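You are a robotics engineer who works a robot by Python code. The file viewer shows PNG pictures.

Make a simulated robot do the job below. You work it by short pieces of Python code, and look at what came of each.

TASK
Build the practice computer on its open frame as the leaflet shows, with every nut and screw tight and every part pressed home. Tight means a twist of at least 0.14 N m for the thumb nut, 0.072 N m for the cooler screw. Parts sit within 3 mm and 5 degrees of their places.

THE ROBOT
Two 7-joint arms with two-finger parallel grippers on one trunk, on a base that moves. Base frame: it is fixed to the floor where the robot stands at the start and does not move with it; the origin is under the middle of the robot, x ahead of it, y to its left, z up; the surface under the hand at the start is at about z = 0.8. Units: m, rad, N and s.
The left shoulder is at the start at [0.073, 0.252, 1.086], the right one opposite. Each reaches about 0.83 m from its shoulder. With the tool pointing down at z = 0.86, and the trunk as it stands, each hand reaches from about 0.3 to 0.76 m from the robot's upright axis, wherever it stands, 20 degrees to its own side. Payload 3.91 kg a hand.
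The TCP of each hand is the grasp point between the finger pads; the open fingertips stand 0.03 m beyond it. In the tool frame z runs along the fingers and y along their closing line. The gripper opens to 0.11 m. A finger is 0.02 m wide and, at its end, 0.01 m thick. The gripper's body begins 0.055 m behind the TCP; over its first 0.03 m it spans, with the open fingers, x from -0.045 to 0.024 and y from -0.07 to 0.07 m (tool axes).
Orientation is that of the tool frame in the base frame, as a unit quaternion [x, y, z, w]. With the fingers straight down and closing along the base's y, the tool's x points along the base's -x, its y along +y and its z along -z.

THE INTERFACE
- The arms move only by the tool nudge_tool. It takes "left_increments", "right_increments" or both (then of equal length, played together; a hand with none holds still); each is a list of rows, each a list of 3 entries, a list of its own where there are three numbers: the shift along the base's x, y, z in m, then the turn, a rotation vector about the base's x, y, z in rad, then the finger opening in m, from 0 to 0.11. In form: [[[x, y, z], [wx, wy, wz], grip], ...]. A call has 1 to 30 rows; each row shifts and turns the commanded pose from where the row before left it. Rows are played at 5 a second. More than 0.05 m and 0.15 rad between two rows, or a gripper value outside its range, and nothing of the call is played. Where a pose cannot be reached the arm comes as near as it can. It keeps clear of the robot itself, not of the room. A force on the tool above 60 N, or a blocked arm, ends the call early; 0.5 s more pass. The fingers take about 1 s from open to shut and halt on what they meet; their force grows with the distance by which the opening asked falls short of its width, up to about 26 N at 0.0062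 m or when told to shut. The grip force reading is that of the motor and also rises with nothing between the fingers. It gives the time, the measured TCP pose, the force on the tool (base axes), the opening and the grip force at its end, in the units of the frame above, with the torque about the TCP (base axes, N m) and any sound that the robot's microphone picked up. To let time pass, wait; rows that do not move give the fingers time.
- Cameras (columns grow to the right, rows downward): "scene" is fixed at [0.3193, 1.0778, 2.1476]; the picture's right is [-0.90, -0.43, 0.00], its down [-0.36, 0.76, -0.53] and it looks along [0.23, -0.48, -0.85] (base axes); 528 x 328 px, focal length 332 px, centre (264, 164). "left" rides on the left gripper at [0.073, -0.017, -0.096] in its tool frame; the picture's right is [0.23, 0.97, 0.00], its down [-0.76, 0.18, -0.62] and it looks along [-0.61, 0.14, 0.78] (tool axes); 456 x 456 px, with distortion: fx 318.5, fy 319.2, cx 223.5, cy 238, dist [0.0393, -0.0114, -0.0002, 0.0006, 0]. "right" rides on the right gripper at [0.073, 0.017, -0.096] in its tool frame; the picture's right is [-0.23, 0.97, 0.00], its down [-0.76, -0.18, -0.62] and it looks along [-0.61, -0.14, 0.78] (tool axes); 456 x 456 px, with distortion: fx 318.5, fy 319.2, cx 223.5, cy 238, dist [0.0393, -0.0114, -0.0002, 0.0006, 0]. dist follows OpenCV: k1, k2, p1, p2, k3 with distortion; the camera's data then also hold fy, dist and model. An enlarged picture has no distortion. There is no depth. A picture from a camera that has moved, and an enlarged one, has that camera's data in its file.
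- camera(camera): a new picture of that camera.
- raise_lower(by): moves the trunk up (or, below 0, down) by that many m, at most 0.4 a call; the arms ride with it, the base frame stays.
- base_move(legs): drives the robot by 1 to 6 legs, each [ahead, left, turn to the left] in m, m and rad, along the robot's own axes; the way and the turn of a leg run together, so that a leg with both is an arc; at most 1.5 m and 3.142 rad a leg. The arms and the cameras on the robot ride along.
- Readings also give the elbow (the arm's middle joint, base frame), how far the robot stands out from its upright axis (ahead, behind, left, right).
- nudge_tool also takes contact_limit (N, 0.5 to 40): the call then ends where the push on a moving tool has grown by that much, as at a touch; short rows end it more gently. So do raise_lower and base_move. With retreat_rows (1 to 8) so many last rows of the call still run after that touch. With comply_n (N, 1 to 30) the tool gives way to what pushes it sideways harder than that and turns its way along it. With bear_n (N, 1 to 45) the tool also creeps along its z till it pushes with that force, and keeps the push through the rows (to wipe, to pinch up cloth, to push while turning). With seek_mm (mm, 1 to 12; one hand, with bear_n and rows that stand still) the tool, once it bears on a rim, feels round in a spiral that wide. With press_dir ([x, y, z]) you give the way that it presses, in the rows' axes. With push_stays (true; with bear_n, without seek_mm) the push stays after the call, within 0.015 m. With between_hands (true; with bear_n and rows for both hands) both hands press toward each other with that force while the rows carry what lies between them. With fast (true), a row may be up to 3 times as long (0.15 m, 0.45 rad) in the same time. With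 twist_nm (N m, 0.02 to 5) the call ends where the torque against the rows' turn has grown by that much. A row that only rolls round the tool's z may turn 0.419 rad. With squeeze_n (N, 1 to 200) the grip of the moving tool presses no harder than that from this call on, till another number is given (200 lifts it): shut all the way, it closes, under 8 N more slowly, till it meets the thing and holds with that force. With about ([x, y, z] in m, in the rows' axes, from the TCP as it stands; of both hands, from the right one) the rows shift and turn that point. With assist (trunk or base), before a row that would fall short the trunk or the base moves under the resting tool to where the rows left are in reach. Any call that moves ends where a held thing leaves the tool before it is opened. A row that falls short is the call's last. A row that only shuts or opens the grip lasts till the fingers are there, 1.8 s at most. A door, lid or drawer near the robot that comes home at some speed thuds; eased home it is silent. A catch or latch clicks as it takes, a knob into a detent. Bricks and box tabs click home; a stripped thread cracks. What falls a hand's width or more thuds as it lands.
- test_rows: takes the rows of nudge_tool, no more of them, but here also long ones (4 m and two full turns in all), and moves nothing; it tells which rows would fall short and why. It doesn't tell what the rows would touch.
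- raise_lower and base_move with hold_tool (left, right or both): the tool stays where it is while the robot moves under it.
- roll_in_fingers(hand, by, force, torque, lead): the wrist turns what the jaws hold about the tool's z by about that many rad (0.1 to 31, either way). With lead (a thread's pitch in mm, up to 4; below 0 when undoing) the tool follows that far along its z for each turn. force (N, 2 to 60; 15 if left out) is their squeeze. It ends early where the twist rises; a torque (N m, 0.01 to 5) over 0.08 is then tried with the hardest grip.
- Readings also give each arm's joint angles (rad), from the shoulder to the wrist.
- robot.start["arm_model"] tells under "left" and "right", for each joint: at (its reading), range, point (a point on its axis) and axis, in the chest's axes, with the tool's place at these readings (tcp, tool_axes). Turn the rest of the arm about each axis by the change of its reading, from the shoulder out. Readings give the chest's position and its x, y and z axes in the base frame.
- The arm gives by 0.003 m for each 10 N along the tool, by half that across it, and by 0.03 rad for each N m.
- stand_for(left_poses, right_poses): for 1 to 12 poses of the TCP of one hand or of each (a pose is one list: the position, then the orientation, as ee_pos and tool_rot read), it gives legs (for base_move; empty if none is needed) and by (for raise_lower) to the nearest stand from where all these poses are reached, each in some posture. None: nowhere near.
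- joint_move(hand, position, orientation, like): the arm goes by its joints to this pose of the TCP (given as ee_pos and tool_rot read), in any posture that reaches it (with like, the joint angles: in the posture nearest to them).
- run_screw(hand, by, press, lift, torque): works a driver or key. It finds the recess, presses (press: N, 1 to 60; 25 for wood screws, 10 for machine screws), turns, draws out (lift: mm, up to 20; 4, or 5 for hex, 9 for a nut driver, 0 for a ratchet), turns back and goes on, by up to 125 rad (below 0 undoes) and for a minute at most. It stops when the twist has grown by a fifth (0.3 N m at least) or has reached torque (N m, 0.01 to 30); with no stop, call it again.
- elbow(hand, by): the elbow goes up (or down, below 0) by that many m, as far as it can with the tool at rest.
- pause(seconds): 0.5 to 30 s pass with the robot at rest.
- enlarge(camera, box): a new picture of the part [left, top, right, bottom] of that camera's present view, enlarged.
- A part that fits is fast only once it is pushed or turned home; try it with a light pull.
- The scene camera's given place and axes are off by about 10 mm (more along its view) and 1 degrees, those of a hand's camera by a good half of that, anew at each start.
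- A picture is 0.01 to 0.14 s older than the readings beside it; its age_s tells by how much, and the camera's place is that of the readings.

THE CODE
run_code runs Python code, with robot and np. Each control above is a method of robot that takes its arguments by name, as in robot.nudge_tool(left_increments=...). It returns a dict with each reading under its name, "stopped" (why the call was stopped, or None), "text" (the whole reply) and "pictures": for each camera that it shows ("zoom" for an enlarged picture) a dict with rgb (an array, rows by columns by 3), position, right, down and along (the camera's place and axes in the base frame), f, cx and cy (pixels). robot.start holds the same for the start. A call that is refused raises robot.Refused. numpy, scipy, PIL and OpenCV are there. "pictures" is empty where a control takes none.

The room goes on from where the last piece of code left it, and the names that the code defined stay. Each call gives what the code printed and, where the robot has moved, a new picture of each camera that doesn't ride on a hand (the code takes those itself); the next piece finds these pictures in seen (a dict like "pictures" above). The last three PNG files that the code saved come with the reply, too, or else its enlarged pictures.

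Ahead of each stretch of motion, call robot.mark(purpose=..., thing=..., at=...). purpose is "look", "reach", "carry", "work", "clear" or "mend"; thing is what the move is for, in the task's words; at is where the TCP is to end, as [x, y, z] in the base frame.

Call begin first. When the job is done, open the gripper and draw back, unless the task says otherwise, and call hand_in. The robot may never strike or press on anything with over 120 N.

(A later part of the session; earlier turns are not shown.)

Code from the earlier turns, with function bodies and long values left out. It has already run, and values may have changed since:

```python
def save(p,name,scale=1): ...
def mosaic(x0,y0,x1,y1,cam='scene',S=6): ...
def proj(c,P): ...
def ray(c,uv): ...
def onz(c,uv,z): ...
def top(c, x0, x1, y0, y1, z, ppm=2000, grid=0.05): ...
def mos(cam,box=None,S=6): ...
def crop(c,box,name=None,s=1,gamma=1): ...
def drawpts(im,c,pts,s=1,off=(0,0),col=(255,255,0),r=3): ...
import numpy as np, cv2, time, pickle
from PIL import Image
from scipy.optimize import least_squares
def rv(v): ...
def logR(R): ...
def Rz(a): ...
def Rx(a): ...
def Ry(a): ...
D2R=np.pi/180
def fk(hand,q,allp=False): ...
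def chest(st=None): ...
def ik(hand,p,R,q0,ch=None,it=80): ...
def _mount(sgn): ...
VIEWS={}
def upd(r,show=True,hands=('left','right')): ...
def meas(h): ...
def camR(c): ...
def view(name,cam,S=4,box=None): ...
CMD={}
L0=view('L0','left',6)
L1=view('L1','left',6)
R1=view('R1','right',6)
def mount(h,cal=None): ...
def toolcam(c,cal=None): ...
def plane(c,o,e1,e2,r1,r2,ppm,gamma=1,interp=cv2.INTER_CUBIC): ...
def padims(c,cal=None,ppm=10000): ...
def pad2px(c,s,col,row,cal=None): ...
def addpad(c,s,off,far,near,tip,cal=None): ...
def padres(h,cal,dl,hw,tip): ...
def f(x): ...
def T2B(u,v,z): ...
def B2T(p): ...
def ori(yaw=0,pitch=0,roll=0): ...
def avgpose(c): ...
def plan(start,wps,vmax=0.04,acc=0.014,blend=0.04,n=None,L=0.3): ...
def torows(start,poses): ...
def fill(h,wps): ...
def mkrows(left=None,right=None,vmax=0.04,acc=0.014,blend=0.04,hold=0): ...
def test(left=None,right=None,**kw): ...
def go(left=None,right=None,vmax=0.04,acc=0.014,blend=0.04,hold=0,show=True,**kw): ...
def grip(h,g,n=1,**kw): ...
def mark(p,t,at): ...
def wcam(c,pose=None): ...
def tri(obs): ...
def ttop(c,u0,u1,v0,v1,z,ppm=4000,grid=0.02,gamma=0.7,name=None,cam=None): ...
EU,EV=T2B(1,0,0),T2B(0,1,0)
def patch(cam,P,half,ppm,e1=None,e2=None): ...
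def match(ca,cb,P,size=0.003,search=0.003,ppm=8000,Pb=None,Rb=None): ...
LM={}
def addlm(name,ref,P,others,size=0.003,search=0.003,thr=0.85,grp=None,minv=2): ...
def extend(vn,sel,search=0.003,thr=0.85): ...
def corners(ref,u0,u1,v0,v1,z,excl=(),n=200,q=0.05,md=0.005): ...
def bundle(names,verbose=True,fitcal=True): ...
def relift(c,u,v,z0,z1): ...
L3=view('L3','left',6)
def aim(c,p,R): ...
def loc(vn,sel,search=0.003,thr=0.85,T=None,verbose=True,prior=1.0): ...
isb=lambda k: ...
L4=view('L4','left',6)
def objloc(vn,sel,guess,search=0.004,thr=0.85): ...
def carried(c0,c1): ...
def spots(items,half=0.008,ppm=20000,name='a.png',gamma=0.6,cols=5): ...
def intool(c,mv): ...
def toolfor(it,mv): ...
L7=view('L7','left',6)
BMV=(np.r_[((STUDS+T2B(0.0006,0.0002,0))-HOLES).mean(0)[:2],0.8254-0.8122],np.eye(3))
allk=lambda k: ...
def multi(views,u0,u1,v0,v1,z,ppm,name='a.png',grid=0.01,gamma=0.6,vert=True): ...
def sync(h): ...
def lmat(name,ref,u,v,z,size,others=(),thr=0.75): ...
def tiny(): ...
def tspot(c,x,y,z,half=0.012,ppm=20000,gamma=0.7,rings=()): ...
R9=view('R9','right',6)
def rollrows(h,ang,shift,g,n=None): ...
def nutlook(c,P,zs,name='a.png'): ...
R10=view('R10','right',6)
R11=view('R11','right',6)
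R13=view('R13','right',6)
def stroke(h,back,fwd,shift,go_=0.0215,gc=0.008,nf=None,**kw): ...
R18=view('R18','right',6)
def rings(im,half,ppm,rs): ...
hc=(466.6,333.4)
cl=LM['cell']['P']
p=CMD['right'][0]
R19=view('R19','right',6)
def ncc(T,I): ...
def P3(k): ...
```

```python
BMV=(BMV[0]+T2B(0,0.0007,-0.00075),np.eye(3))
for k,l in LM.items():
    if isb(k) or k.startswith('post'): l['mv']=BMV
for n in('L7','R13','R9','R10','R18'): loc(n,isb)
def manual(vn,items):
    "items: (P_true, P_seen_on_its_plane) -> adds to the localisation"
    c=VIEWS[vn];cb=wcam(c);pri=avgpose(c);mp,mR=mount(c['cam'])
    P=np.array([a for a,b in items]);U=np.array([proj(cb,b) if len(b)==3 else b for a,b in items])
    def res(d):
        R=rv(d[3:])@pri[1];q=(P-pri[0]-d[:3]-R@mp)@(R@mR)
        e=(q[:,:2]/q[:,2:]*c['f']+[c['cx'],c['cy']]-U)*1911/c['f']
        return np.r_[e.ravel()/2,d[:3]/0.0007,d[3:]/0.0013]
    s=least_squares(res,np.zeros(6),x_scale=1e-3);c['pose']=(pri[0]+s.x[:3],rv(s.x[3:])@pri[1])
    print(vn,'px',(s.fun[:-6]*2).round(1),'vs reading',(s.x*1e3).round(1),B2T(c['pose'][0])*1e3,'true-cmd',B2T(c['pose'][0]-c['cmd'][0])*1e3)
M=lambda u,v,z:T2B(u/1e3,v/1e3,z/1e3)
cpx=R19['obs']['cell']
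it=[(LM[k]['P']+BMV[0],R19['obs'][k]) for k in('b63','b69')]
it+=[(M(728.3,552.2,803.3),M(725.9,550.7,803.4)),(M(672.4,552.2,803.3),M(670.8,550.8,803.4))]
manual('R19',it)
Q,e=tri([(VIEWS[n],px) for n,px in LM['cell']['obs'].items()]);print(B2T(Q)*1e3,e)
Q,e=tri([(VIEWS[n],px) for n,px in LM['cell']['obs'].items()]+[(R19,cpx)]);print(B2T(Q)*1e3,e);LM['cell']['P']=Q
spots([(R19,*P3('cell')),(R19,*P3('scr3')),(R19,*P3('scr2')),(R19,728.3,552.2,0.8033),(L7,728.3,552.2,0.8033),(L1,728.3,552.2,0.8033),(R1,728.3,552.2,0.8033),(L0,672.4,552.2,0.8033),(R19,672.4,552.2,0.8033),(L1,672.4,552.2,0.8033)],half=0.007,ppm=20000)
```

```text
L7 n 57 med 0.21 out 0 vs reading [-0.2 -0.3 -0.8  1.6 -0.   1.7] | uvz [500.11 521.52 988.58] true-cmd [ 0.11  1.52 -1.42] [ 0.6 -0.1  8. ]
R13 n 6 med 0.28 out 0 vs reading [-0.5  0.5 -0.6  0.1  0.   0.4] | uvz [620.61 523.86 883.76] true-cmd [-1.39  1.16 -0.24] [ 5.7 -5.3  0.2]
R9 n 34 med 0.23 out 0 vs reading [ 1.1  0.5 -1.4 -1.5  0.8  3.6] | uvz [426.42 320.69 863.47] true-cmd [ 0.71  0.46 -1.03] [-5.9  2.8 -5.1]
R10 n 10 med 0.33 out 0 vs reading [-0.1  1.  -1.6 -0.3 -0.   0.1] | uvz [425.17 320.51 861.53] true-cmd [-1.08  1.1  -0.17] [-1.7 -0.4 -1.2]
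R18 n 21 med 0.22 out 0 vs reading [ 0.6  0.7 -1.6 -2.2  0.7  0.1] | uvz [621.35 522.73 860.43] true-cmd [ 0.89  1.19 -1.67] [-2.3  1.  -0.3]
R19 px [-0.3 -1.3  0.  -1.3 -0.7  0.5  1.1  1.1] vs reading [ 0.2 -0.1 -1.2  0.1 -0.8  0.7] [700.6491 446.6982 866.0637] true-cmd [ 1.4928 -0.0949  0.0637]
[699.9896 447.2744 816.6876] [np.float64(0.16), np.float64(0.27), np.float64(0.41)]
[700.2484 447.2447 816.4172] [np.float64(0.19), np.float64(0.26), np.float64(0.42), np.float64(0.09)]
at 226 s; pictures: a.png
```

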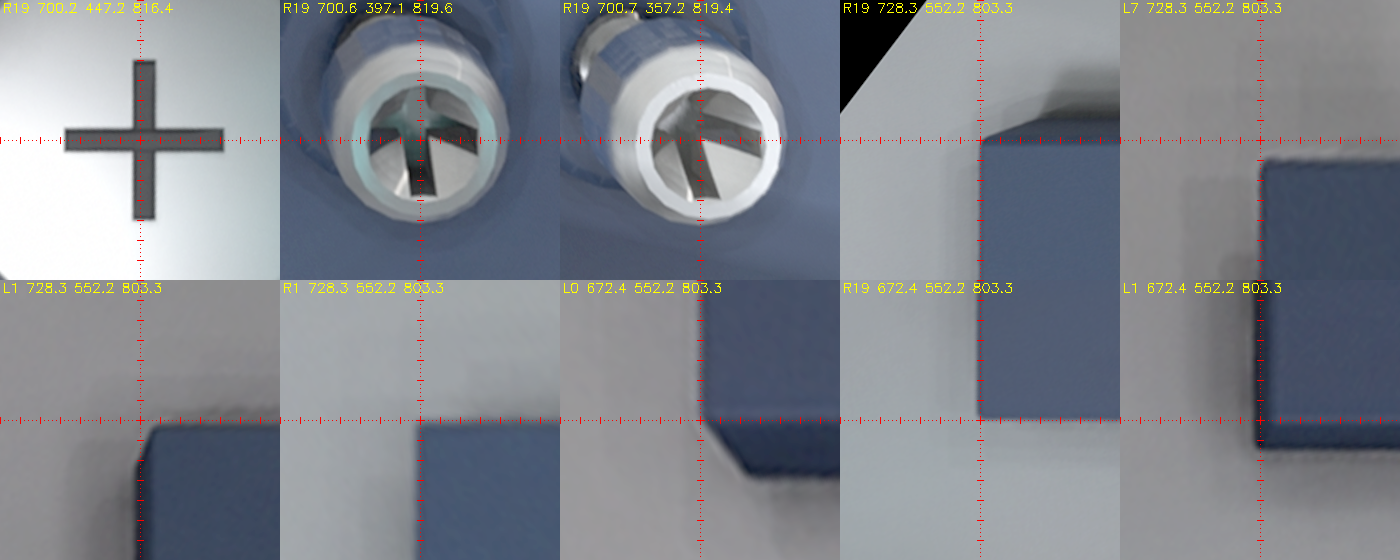

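```python
cl=LM['cell']['P']
p,R=aim(R19,[cl[0],cl[1],0.8437],ori(-180))
go(right=[(p,R,0.026)],vmax=0.012,acc=0.006)
R20=view('R20','right',6,(100,60,456,300));loc('R20',lambda k:k=='cell',thr=0.7)
print('cell in tool',R20['pose'][1].T@(cl-R20['pose'][0])*1e3)
grip('right',0.010,squeeze_n=15)
HC=M(466.6,334.2,830.3)
mark('carry','coin cell',HC+[0,0,0.03])
go(right=[(p+[0,0,0.055],None,None),(HC+T2B(0.03,0.015,0.07),None,None),(HC+[0,0,0.042],None,None)],blend=0.03)
R21=view('R21','right',6);loc('R21',isb)
save(R21,'a.png',0.35)
Image.fromarray(np.hstack([tspot(R20,0,0,0.0272,0.014,15000,rings=(0.01,)),tspot(R21,0,0,0.0272,0.014,15000,rings=(0.01,))])).save('b.png')
```

```text
t 227.4 stopped: None
   right joints allow a turn about the tool's z of : [1.92, -4.014]
   right [0.7624, 0.3264, 0.8427] F [0.3, -0.2, -0.5] M [0.02, -0.01, 0.01] w 0.0269 gf 0.0
   err right uvz mm [ 0.1 -0.8 -0.9] mrad [ 4. -0. -1.] at uvz [0.6989 0.4465 0.8427]
R20 n 1 med 0.01 out 0 vs reading [ 0.1  0.2 -0.   0.  -0.   0. ] | uvz [699.07 446.9  842.95] true-cmd [ 0.32 -0.44 -0.69] [ 3.5  0.3 -2.1]
cell in tool [ 1.0781 -0.4514 26.5344]
t 228.5 stopped: None
   left_mean force : [-0.02, -0.01, 0.2]
   right_mean force : [0.08, 0.18, -0.05]
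   right joints allow a turn about the tool's z of : [1.92, -4.014]
   right [0.7619, 0.327, 0.8438] F [-0.4, 0.5, 0.1] M [-0.02, 0.04, 0.05] w 0.0185 gf 15.1
t 231.1 stopped: None
   right joints allow a turn about the tool's z of : [1.222, -4.712]
   right [0.5145, 0.2541, 0.8714] F [1.1, -0.1, 0.3] M [0.0, -0.03, -0.02] w 0.0185 gf 14.9
   err right uvz mm [-0.5  0.5 -0.9] mrad [ 6.  2. -1.] at uvz [0.4661 0.3347 0.8714]
R21 n 33 med 0.25 out 0 vs reading [ 0.4  0.1 -1.5 -1.1 -0.5  0.6] | uvz [465.84 335.09 869.82] true-cmd [-0.76  0.89 -2.48] [ 4.6  2.1 -1.2]
at 231 s; pictures: scene, a.png, b.png
```

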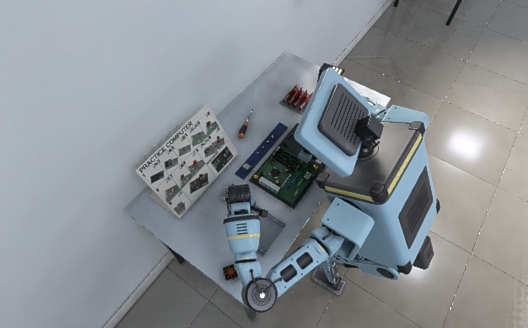

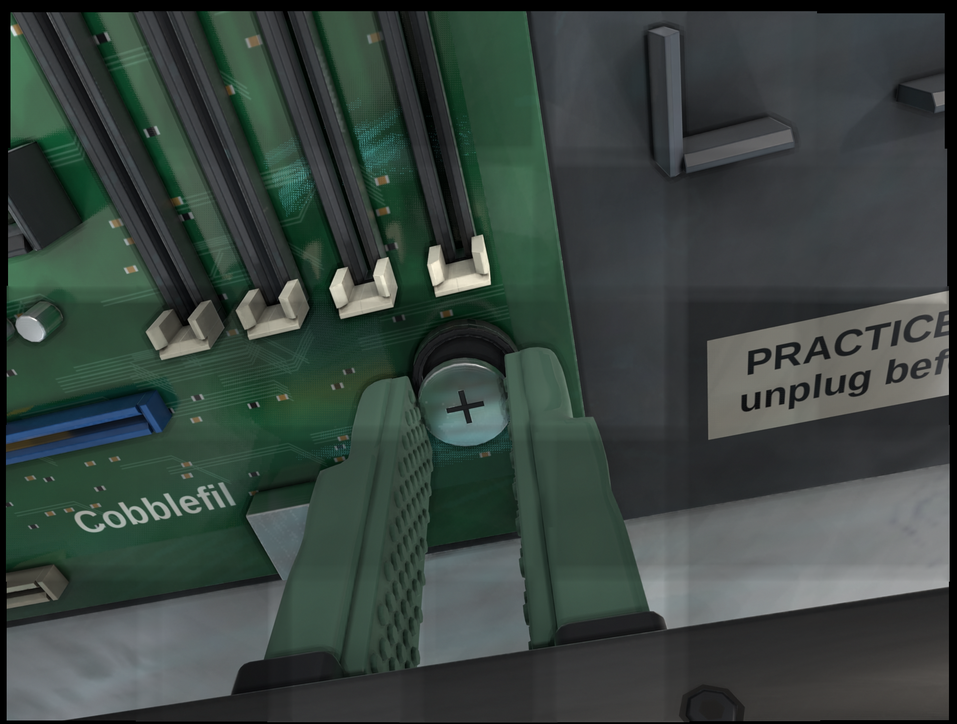

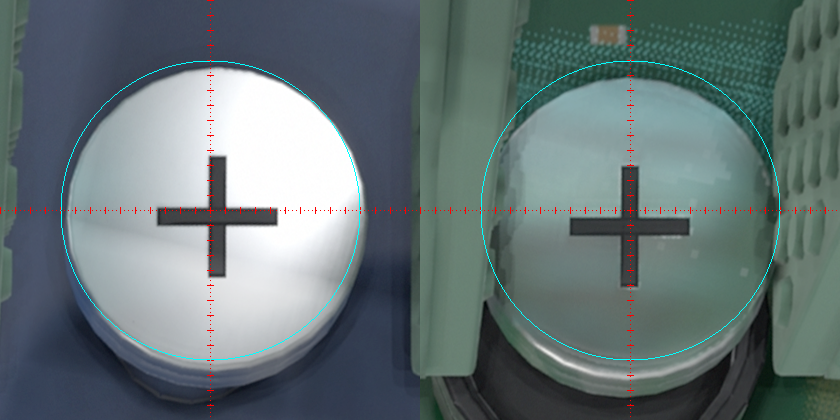

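```python
Rt=ori(-180);off=np.array([0.0011,0,0.030])
p,R=aim(R21,HC-Rt@off,Rt)
go(right=[(p+[0,0,0.002],R)],vmax=0.01,show=False)
R22=view('R22','right',6);loc('R22',isb)
p,R=aim(R22,HC-Rt@off,Rt)
go(right=[(p+[0,0,0.001],R),(p+[0,0,-0.003],R)],vmax=0.001,acc=0.002,blend=0.0005,contact_limit=3)
R23=view('R23','right',6);loc('R23',isb)
Image.fromarray(np.hstack([tspot(R22,0,0,0.0272,0.018,15000,0.5,rings=(0.01,)),tspot(R23,0,0,0.0272,0.018,15000,0.5,rings=(0.01,))])).save('b.png')
spots([(R21,466.6,334.2,0.8303),(R23,466.6,334.2,0.8303),(R10,466.6,334.2,0.8303)],half=0.015,ppm=14000,gamma=0.5)
```

```text
R22 n 29 med 0.19 out 0 vs reading [ 0.5  0.1 -2.1 -1.7 -1.5  1.8] | uvz [466.47 334.16 862.46] true-cmd [ 0.21  0.85 -2.32] [1.2 1.1 2.4]
t 233.8 stopped: stopped in row 6 (right hand): the force on the tool changed by as much as was asked; the commanded pose now lies on the row's line, as far along as the tool got
   right joints allow a turn about the tool's z of : [1.222, -4.712]
   stopped in row 6 (right hand) : the force on the tool changed by as much as was asked; the commanded pose now lies on the row's line, as far along as the tool got
   right [0.515, 0.2541, 0.8607] F [-0.1, -0.2, 0.5] M [-0.02, 0.06, 0.0] w 0.0185 gf 15.6
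   err right uvz mm [1.3 1.5 1.1] mrad [-3.  3. -2.] at uvz [0.4666 0.3348 0.8607]
R23 n 28 med 0.19 out 0 vs reading [-0.8  0.2 -1.4 -0.9 -1.8  1.1] | uvz [465.06 334.54 859.93] true-cmd [-1.52 -0.26 -0.77] [-2.6  0.  -2.3]
at 234 s; pictures: scene, b.png, a.png
```

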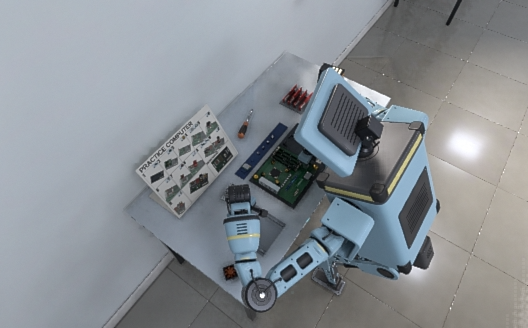

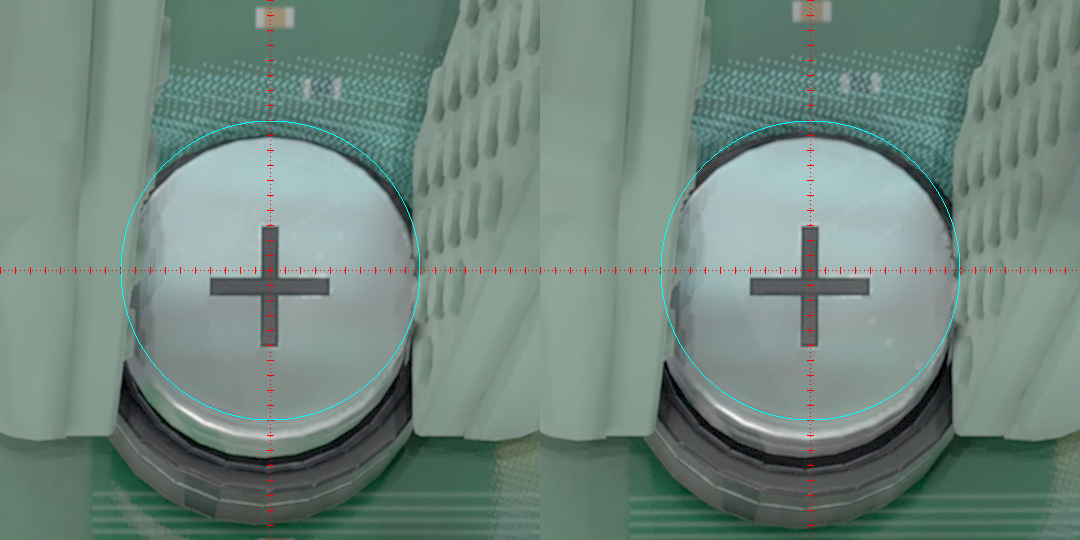

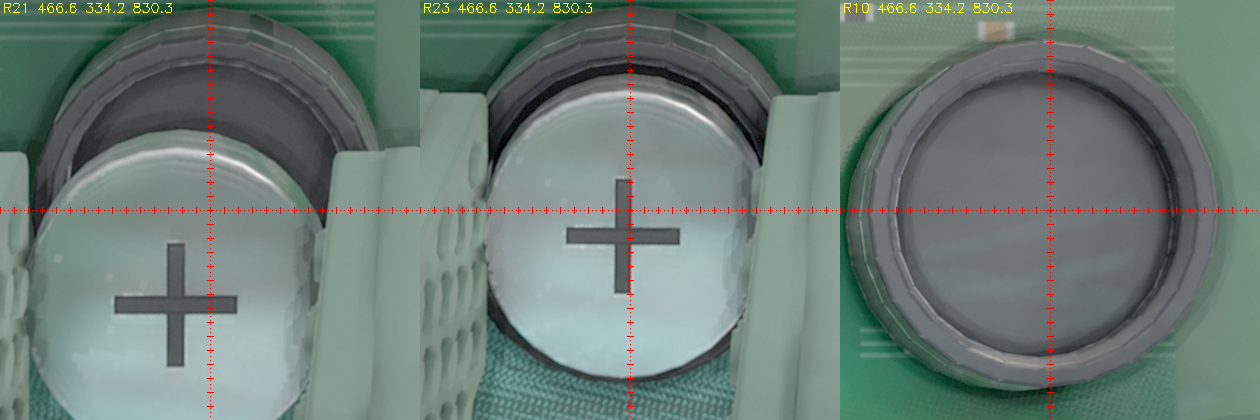

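```python
mark('work','coin cell',CMD['right'][0])
go(right=[(None,None,0.024)],hold=1,show=False)
go(right=[(CMD['right'][0]+[0,0,0.007],None,0.024)],show=False)
R24=view('R24','right',6);loc('R24',isb)
spots([(R24,466.6,334.4,z) for z in(0.8295,0.8305,0.8315)],half=0.015,ppm=16000,gamma=0.5)
```

```text
R24 n 31 med 0.22 out 0 vs reading [ 0.3  0.3 -1.4 -3.1 -1.1  2.5] | uvz [465.21 334.61 866.92] true-cmd [-1.38 -0.19 -0.78] [ 2.7  2.3 -2.1]
at 235 s; pictures: scene, a.png
```

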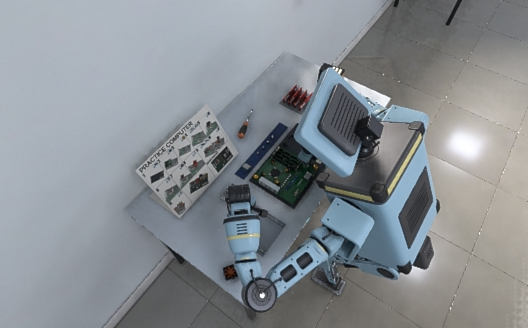

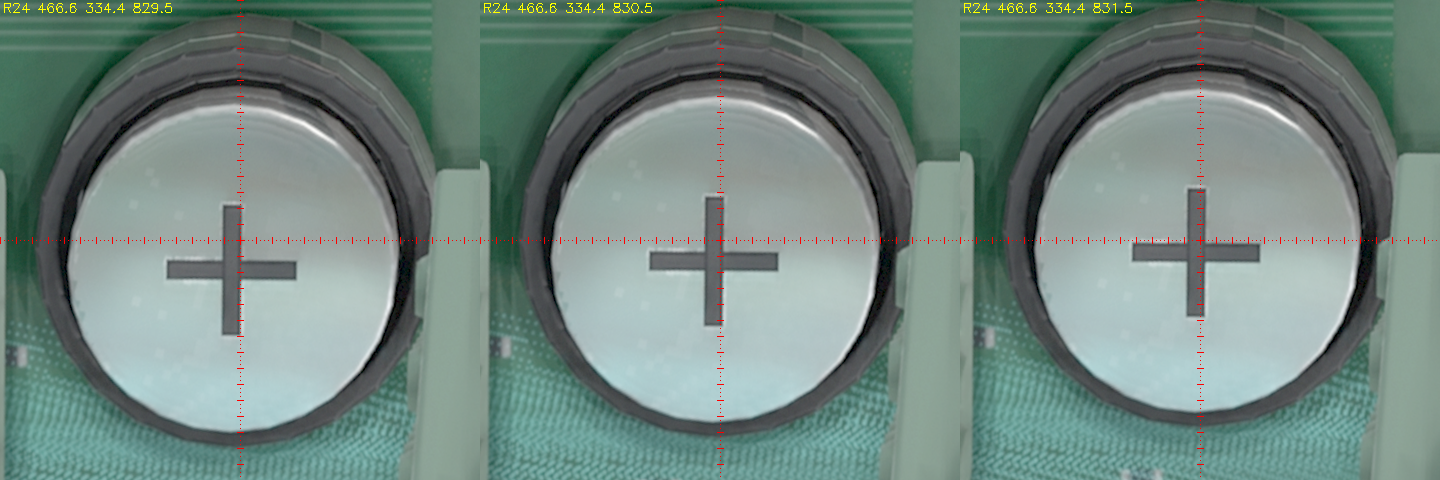

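```python
p,R=aim(R24,HC+[0,0,0.0345],ori(-180))
go(right=[(p,R,0.0)],hold=1,show=False,squeeze_n=200)
r=go(right=[(p+[0,0,-0.011],R,0.0)],vmax=0.0012,acc=0.002,contact_limit=20);print(r['text'][-300:])
R25=view('R25','right',6);loc('R25',isb)
spots([(R25,466.6,334.4,z) for z in(0.8295,0.8305)],half=0.018,ppm=14000,gamma=0.5)
```

```text
t 237.8 stopped: None
   right joints allow a turn about the tool's z of : [1.222, -4.712]
   heard : snap
   right [0.5145, 0.2532, 0.8633] F [-0.6, -2.4, 18.3] M [-0.01, 0.05, -0.01] w 0.0 gf 20.4
   err right uvz mm [-1.7 -0.6  8.7] mrad [ 5.  0. -6.] at uvz [0.4662 0.3338 0.8633]
l's z of: [1.222, -4.712]
trunk travel left (down, up): [-0.352, 0.162]
robot x, y, heading: [0.1776, 0.3617, -0.165]
stands out: [0.451, 0.306, 0.644, 0.421]
chest position: [0.232, 0.3548, 1.0981]
chest axes: [[0.8493, -0.142, -0.5085], [0.1649, 0.9863, 0.0], [0.5015, -0.0839, 0.8611]]
heard: snap
R25 n 28 med 0.2 out 0 vs reading [ 0.3  0.4 -2.4 -0.6 -0.9  1.4] | uvz [466.43 334.03 860.95] true-cmd [-1.54 -0.36  6.37] [ 5.2 -0.  -6.4]
at 238 s; pictures: scene, a.png
```

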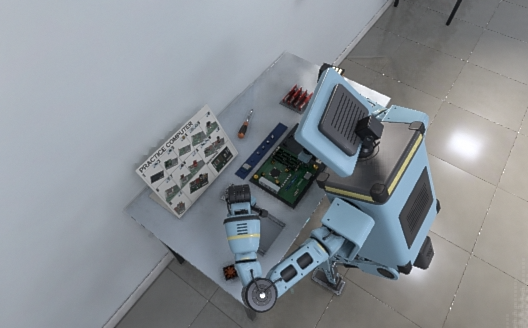

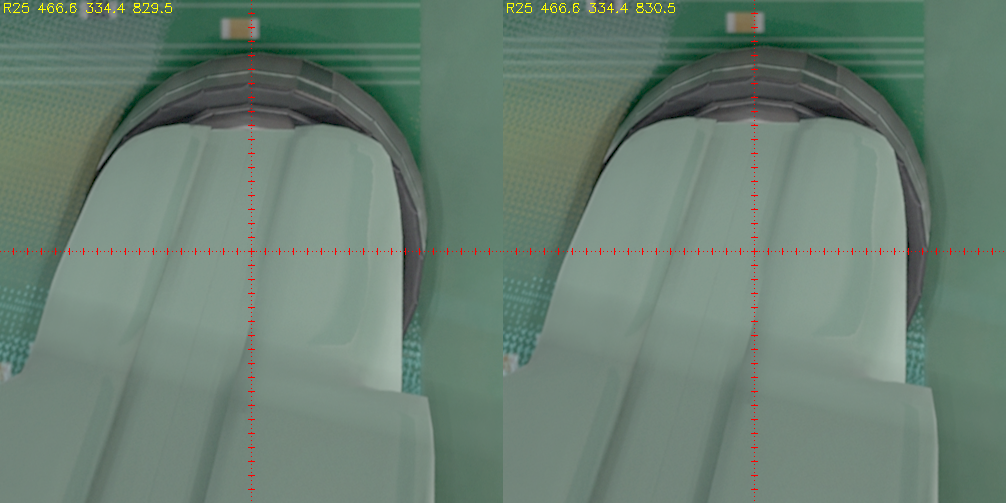

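```python
multi([R13,R19,L0],0.672,0.728,0.465,0.52,0.812,10000,'b.png',vert=False)
multi([L3,L4],0.485,0.542,0.707,0.764,0.8165,12000,'a.png',vert=False)
print(B2T(wcam(L3)['position']),B2T(wcam(L4)['position']))
```

```text
[0.4021 0.7153 1.    ] [0.405  0.7154 0.9487]
at 238 s; pictures: b.png, a.png
```

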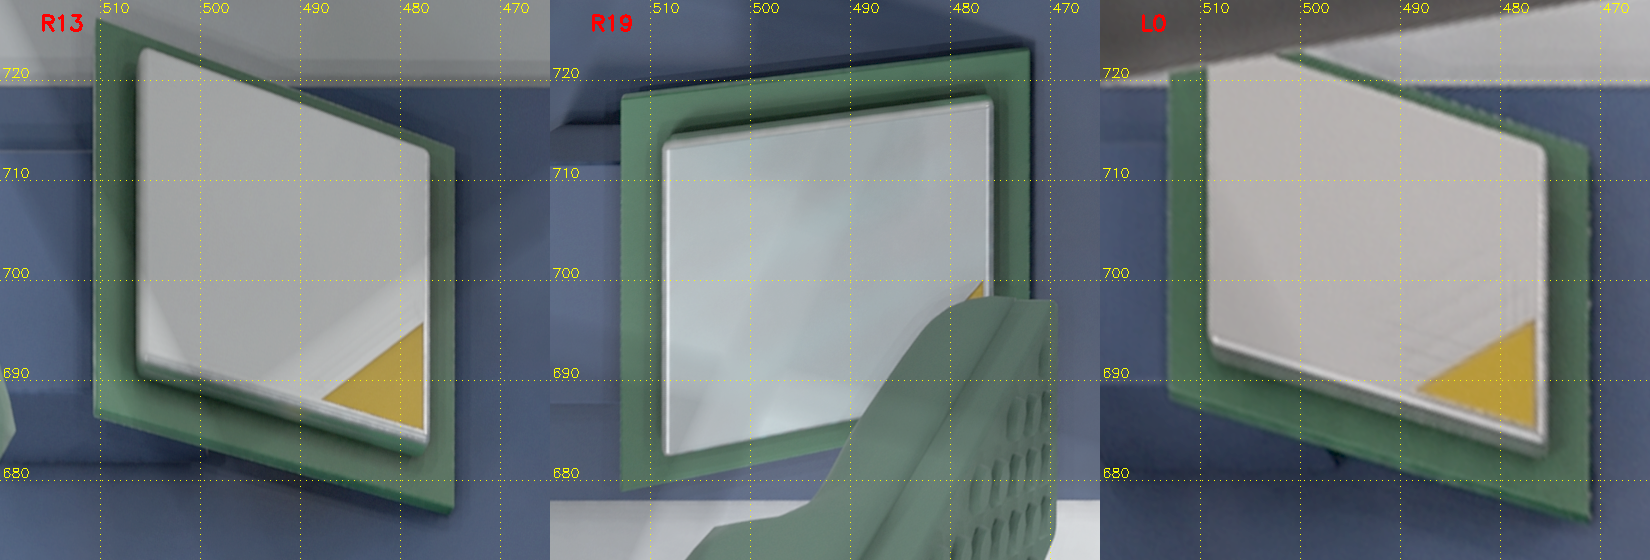

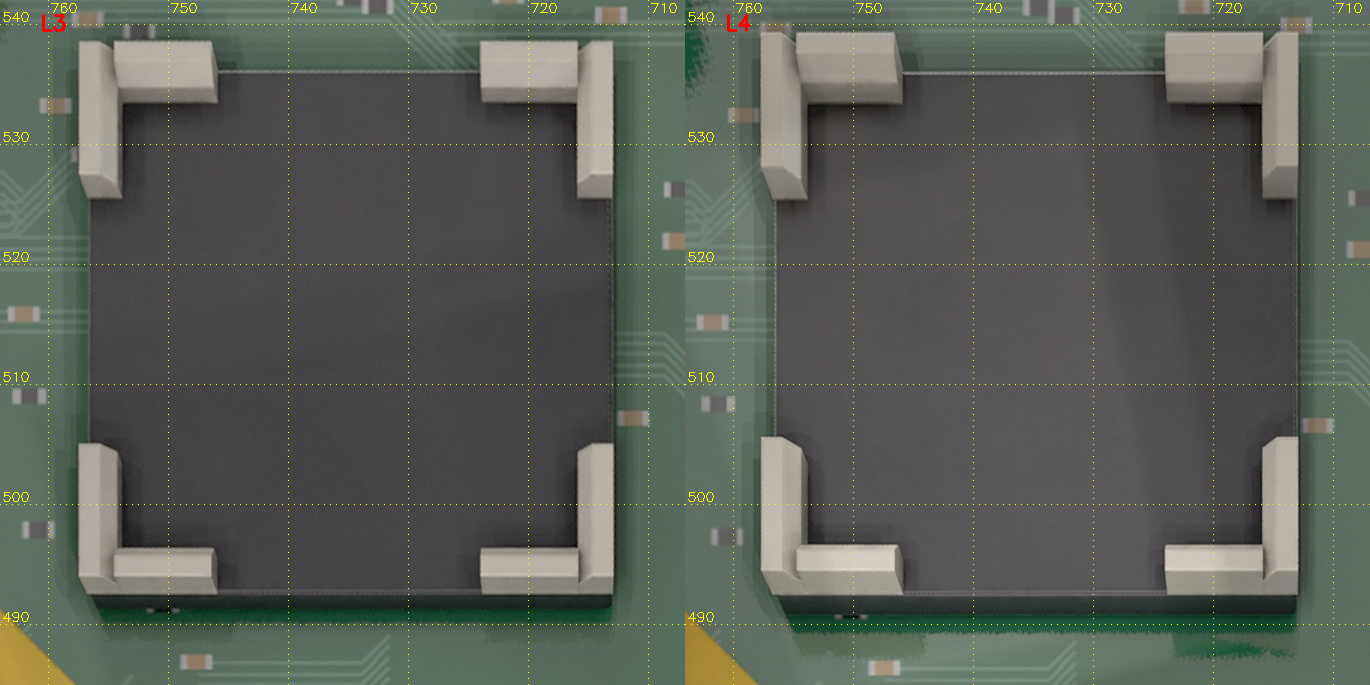

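```python
def triT(*obs,z):
    P,e=tri([(c,proj(wcam(c),M(u,v,z))) for c,u,v in obs]);print((B2T(P)*1e3).round(2),e);return P
cBL=triT((R13,726.4,510.5),(R19,718.1,512.9),z=812)
cFL=triT((R13,687.3,510.6),(R19,678.9,512.9),(L0,689.2,513.2),z=812)
cBR=triT((R13,713.2,474.6),(R19,722.8,472.1),(L0,713.3,471.2),z=812)
print(B2T(LM['post0']['P'])*1e3,B2T(LM['post1']['P'])*1e3,B2T(BMV[0])*1e3)
e=cBL-cBR;print(np.linalg.norm(e),np.degrees(np.arcsin(e[2]/np.linalg.norm(e))),np.linalg.norm(cBL-cFL))
```

```text
[720.34 509.39 818.08] [np.float64(0.03), np.float64(0.03)]
[682.85 509.39 818.3 ] [np.float64(0.3), np.float64(0.08), np.float64(0.31)]
[720.3  474.38 804.69] [np.float64(0.27), np.float64(0.11), np.float64(0.3)]
[552.5243 772.4832 823.9463] [552.6051 697.4451 823.9012] [  49.45 -284.45   12.45]
0.0374883552757204 20.932674485370523 0.037489850487146203
at 238 s; pictures: none, as the robot has not moved
```

```python
LM['cell']['size']=0
def RU(deg): return rv(EU*deg*D2R)
def RV(deg): return rv(EV*deg*D2R)
Rc=RU(20.9)@ori(-90);ncpu=-Rc[:,2]
cpuC=M(701.6,491.9,811.45)
CMD['right']=(CMD['right'][0],CMD['right'][1])
p=CMD['right'][0]
mark('reach','processor',cpuC+ncpu*0.0281)
go(right=[(p+[0,0,0.035],None,0.02)],show=False,vmax=0.03)
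R26=view('R26','right',6,(100,60,360,300));loc('R26',isb)
rw=[(cpuC+ncpu*0.11+T2B(-0.04,-0.01,0),RU(15)@ori(-105),0.046),(cpuC+ncpu*0.048,Rc,0.046)]
test(right=rw);go(right=rw)
R27=view('R27','right',6)
spots([(R26,466.6,334.4,0.831)],half=0.015,ppm=14000,gamma=0.5,name='b.png')
save(R27,'a.png',0.35)
```

```text
R26 n 11 med 0.19 out 0 vs reading [ 0.5  0.3 -1.6  0.2 -0.5  0.5] | uvz [466.38 333.25 888.65] true-cmd [-1.6  -1.15 -0.93] [4.7 0.1 1.8]
15 rows: every row is in reach
t 242.4 stopped: None
   right joints allow a turn about the tool's z of : [3.491, -2.443]
   right [0.7683, 0.3512, 0.8556] F [-0.9, -0.5, 0.0] M [0.06, -0.01, 0.01] w 0.0456 gf 0.2
   err right uvz mm [-1.  -2.8 -0.7] mrad [-7. -0. -1.] at uvz [0.7006 0.472  0.8556]
at 242 s; pictures: scene, b.png, a.png
```

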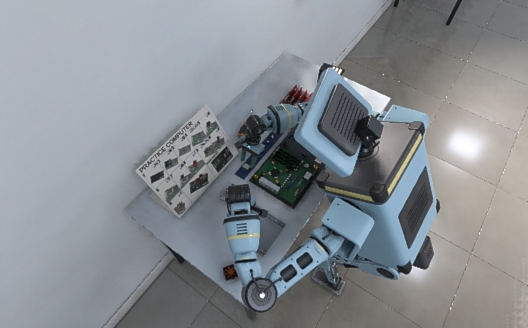

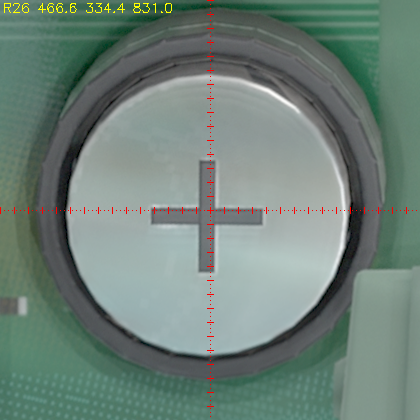

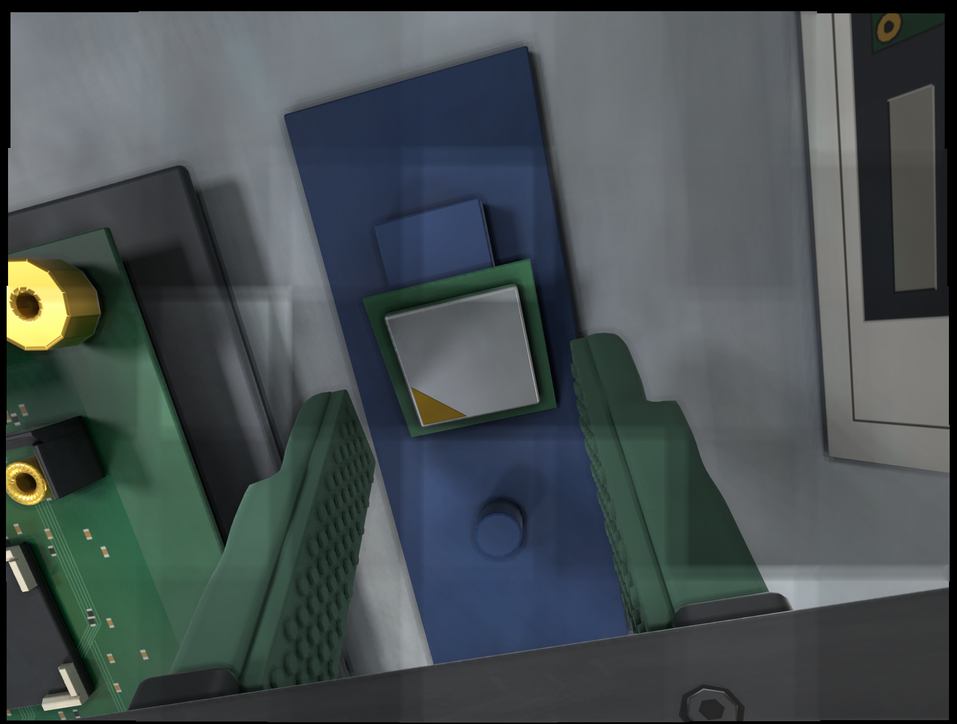

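```python
loc('R27',isb)
pc=R27['pose'][1].T@(cpuC-R27['pose'][0]);print(pc*1e3,logR(R27['pose'][1].T@Rc))
def box(im,half,ppm,hx,hy,col=(0,255,255)):
    m=im.shape[0]/2
    for sx in(-1,1):
        for sy in(-1,1): cv2.drawMarker(im,(int(round(m+sy*hy*ppm)),int(round(m+sx*hx*ppm))),col,cv2.MARKER_CROSS,14,1)
    return im
Image.fromarray(box(tspot(R27,*pc,0.024,18000),0.024,18000,0.01875,0.01875)).save('a.png')
```

```text
R27 n 7 med 0.28 out 0 vs reading [ 0.9  0.1 -0.9  1.  -0.5  1.4] | uvz [700.57 472.92 855.19] true-cmd [-1.03 -1.86 -1.11] [-4.9 -0.4 -2.6]
[ 2.3695  0.9643 47.6203] [ 0.0013  0.0049 -0.0023]
at 242 s; pictures: a.png
```

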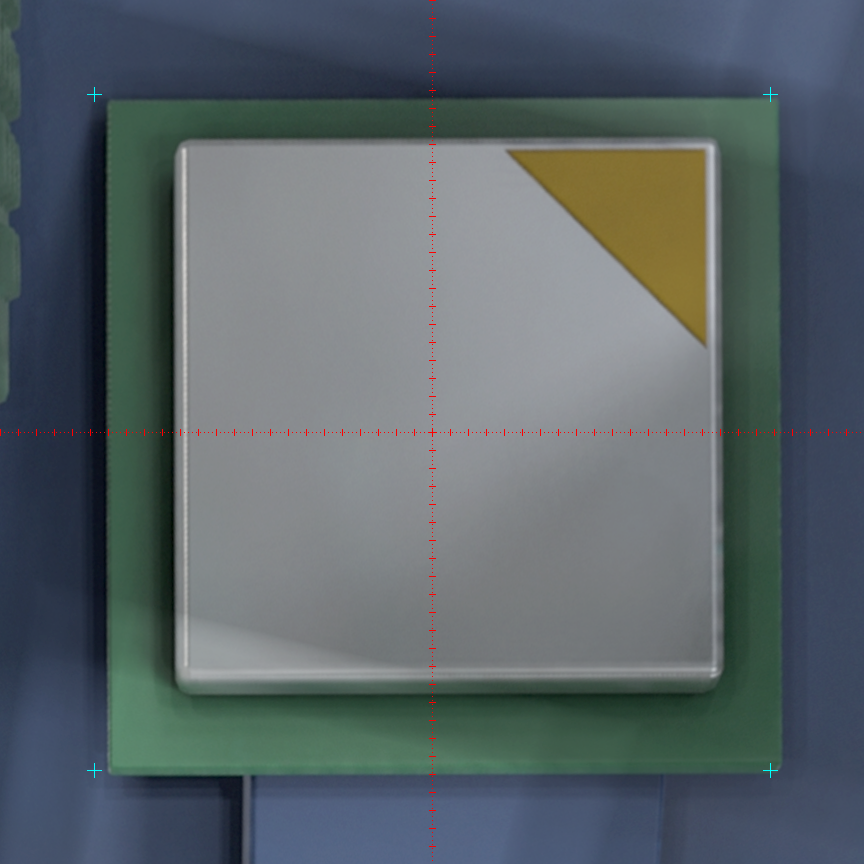

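```python
def trel(h,d,g=None,R=None): return (CMD[h][0]+CMD[h][1]@(np.array(d)/1e3),R,g)
go(right=[trel('right',(2.05,0.25,20.2),0.043)],vmax=0.01,acc=0.005)
R28=view('R28','right',6,(60,60,400,300))
Image.fromarray(box(tspot(R28,0,0,0.0281,0.024,15000),0.024,15000,0.01875,0.01875)).save('a.png')
```

```text
t 243.5 stopped: None
   right joints allow a turn about the tool's z of : [3.665, -2.269]
   right [0.7702, 0.3624, 0.8387] F [-0.6, 0.2, -0.1] M [0.02, 0.01, 0.01] w 0.0432 gf 0.1
   err right uvz mm [-1.2 -0.6  0.5] mrad [-5. -2. -2.] at uvz [0.7007 0.4833 0.8387]
at 243 s; pictures: scene, a.png
```

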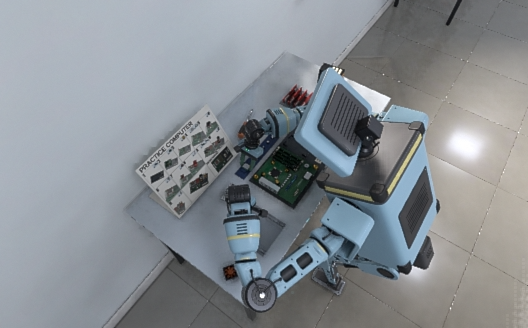

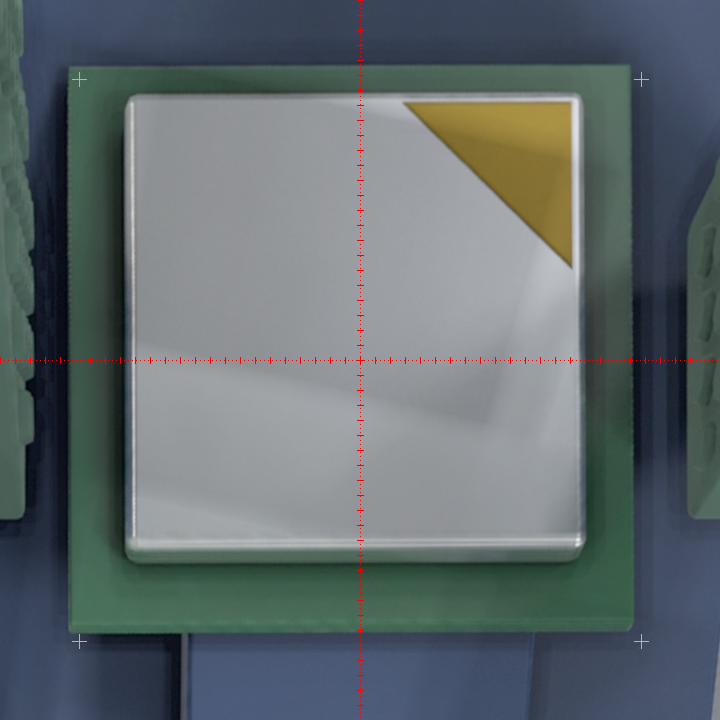

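```python
go(right=[trel('right',(-1.2,0.6,0),0.043)],show=False)
R28=view('R28','right',6,(60,60,400,300))
grip('right',0.028,squeeze_n=14)
SK=M(564.35,450.45,828.4)
mark('carry','processor',SK+[0,0,0.03])
p=CMD['right'][0]
go(right=[(p+ncpu*0.02+[0,0,0.03],None,None),(SK+T2B(0.04,0.0,0.09),ori(-165),None),(SK+[0,0,0.046],ori(-180),None)],blend=0.03,vmax=0.035)
R29=view('R29','right',6);loc('R29',isb)
Image.fromarray(np.hstack([box(tspot(c,0,0,0.0281,0.024,15000),0.024,15000,0.01875,0.01875) for c in(R28,R29)])).save('a.png')
```

```text
t 244.7 stopped: None
   left_mean force : [-0.15, 0.04, 0.19]
   right_mean force : [-0.06, 0.11, -0.01]
   right joints allow a turn about the tool's z of : [3.665, -2.269]
   right [0.7701, 0.3605, 0.8365] F [-0.3, -0.6, -0.7] M [0.0, 0.03, -0.01] w 0.0369 gf 12.6
t 248.8 stopped: None
   right joints allow a turn about the tool's z of : [1.571, -4.538]
   right [0.6286, 0.3524, 0.8751] F [-0.3, 0.1, -0.5] M [0.02, 0.02, 0.02] w 0.0369 gf 12.5
   err right uvz mm [-1.7 -0.1  0.7] mrad [ 4.  0. -0.] at uvz [0.5626 0.4503 0.8751]
R29 n 38 med 0.33 out 0 vs reading [ 0.4  0.3 -1.9 -0.8 -1.2  0.5] | uvz [562.65 449.73 873.9 ] true-cmd [-1.7  -0.72 -0.5 ] [3.1 0.1 0.8]
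at 249 s; pictures: scene, a.png
```

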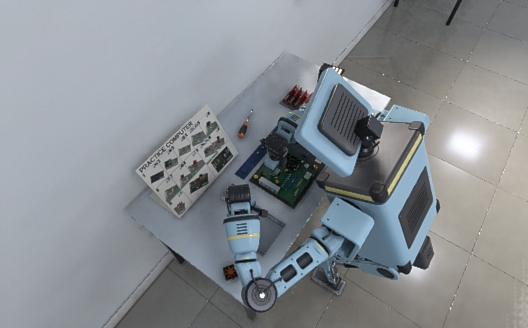

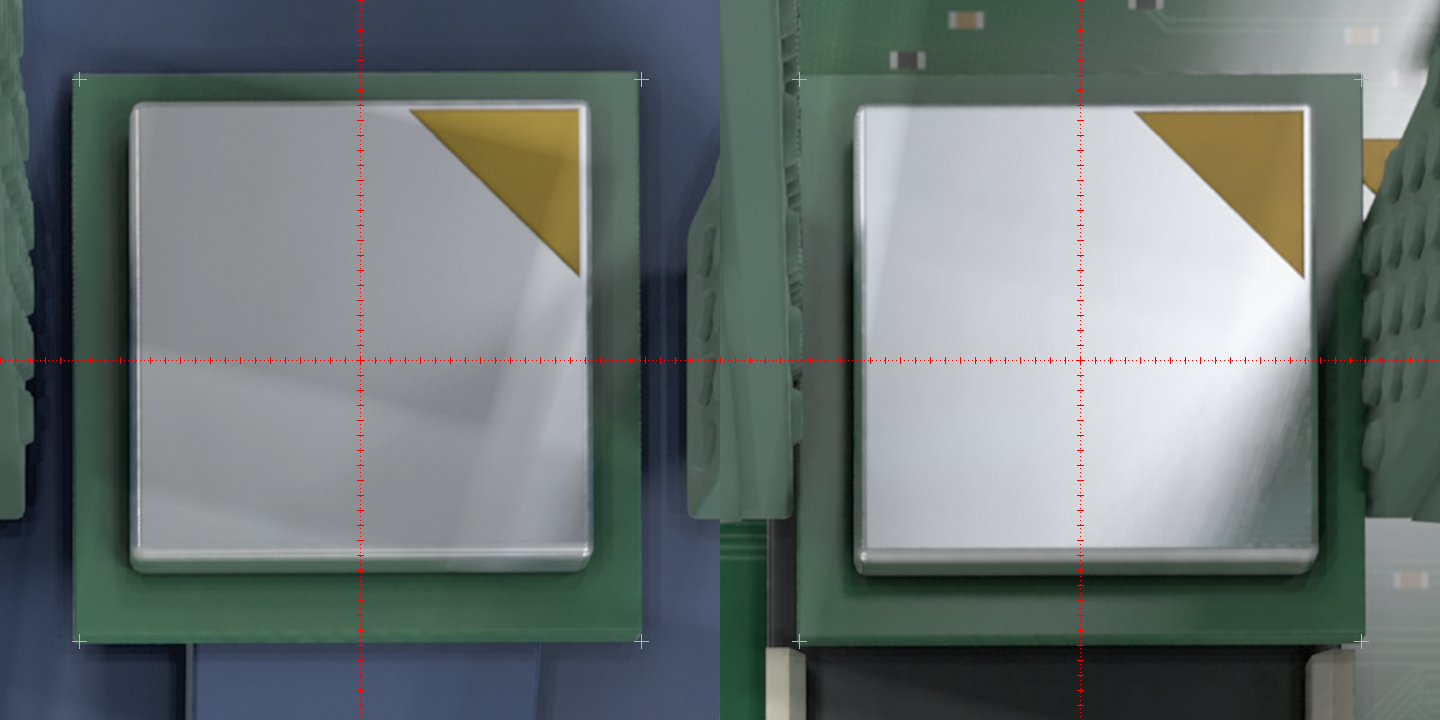

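```python
Rt=ori(-180);off=np.array([0.0002,0,0.030])
p,R=aim(R29,SK-Rt@off,Rt)
go(right=[(p+[0,0,0.005],R)],vmax=0.008,acc=0.005,show=False)
R30=view('R30','right',6);loc('R30',isb)
err=(SK-Rt@off)-R30['pose'][0];print(B2T(err)*1e3,logR(Rt@R30['pose'][1].T))
p,R=aim(R30,SK-Rt@off,Rt)
go(right=[(p+[0,0,0.004],R),(p+[0,0,-0.003],R)],vmax=0.001,acc=0.002,blend=0.0005,contact_limit=3)
R31=view('R31','right',6);loc('R31',isb)
Image.fromarray(np.hstack([box(tspot(c,0,0,0.0272,0.026,14000),0.026,14000,0.01875,0.01875) for c in(R30,R31)])).save('a.png')
```

```text
R30 n 31 med 0.3 out 0 vs reading [ 0.1 -0.  -1.3 -1.  -0.3  0.6] | uvz [564.02 450.37 863.35] true-cmd [-1.83 -0.81 -0.55] [6.7 0.3 2.9]
[ 0.1271  0.0821 -4.9532] [-0.0036  0.0004 -0.0022]
t 251.9 stopped: stopped in row 9 (right hand): the force on the tool changed by as much as was asked; the commanded pose now lies on the row's line, as far along as the tool got
   right joints allow a turn about the tool's z of : [1.571, -4.538]
   stopped in row 9 (right hand) : the force on the tool changed by as much as was asked; the commanded pose now lies on the row's line, as far along as the tool got
   right [0.6305, 0.3512, 0.8596] F [0.1, 1.3, -0.2] M [0.02, -0.03, -0.01] w 0.0369 gf 11.9
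   err right uvz mm [-1.3 -1.8  3.7] mrad [ 3.  2. -3.] at uvz [0.5647 0.4495 0.8596]
R31 n 30 med 0.34 out 0 vs reading [ 0.6  0.2 -1.3 -0.7 -0.6  1.8] | uvz [564.71 450.34 858.18] true-cmd [ 0.04  0.88 -1.42] [ 2.9  2.2 -1.2]
at 252 s; pictures: scene, a.png
```

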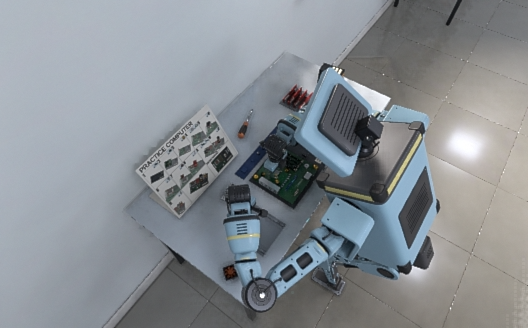

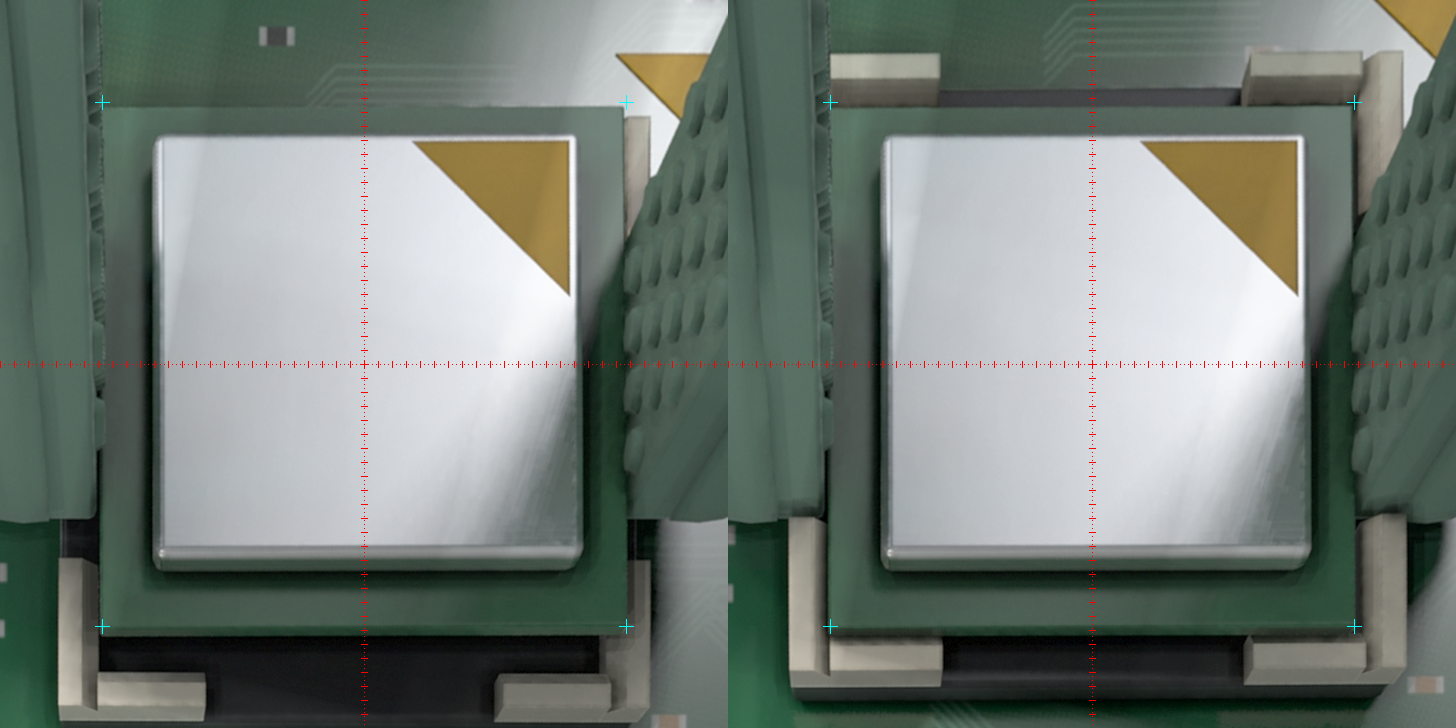

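```python
mark('work','processor',CMD['right'][0])
go(right=[(None,None,0.044)],hold=1,show=False)
go(right=[(CMD['right'][0]+[0,0,0.011],None,0.044)],show=False)
R32=view('R32','right',6);loc('R32',isb)
spots([(R32,564.35,450.45,z) for z in(0.8296,0.8311)],half=0.025,ppm=14000,gamma=0.6)
```

```text
R32 n 30 med 0.31 out 0 vs reading [-0.   1.3 -1.6 -0.9 -1.1  2.6] | uvz [565.23 450.28 868.61] true-cmd [ 0.55  0.82 -1.99] [ 2.4  2.2 -0.7]
at 253 s; pictures: scene, a.png
```

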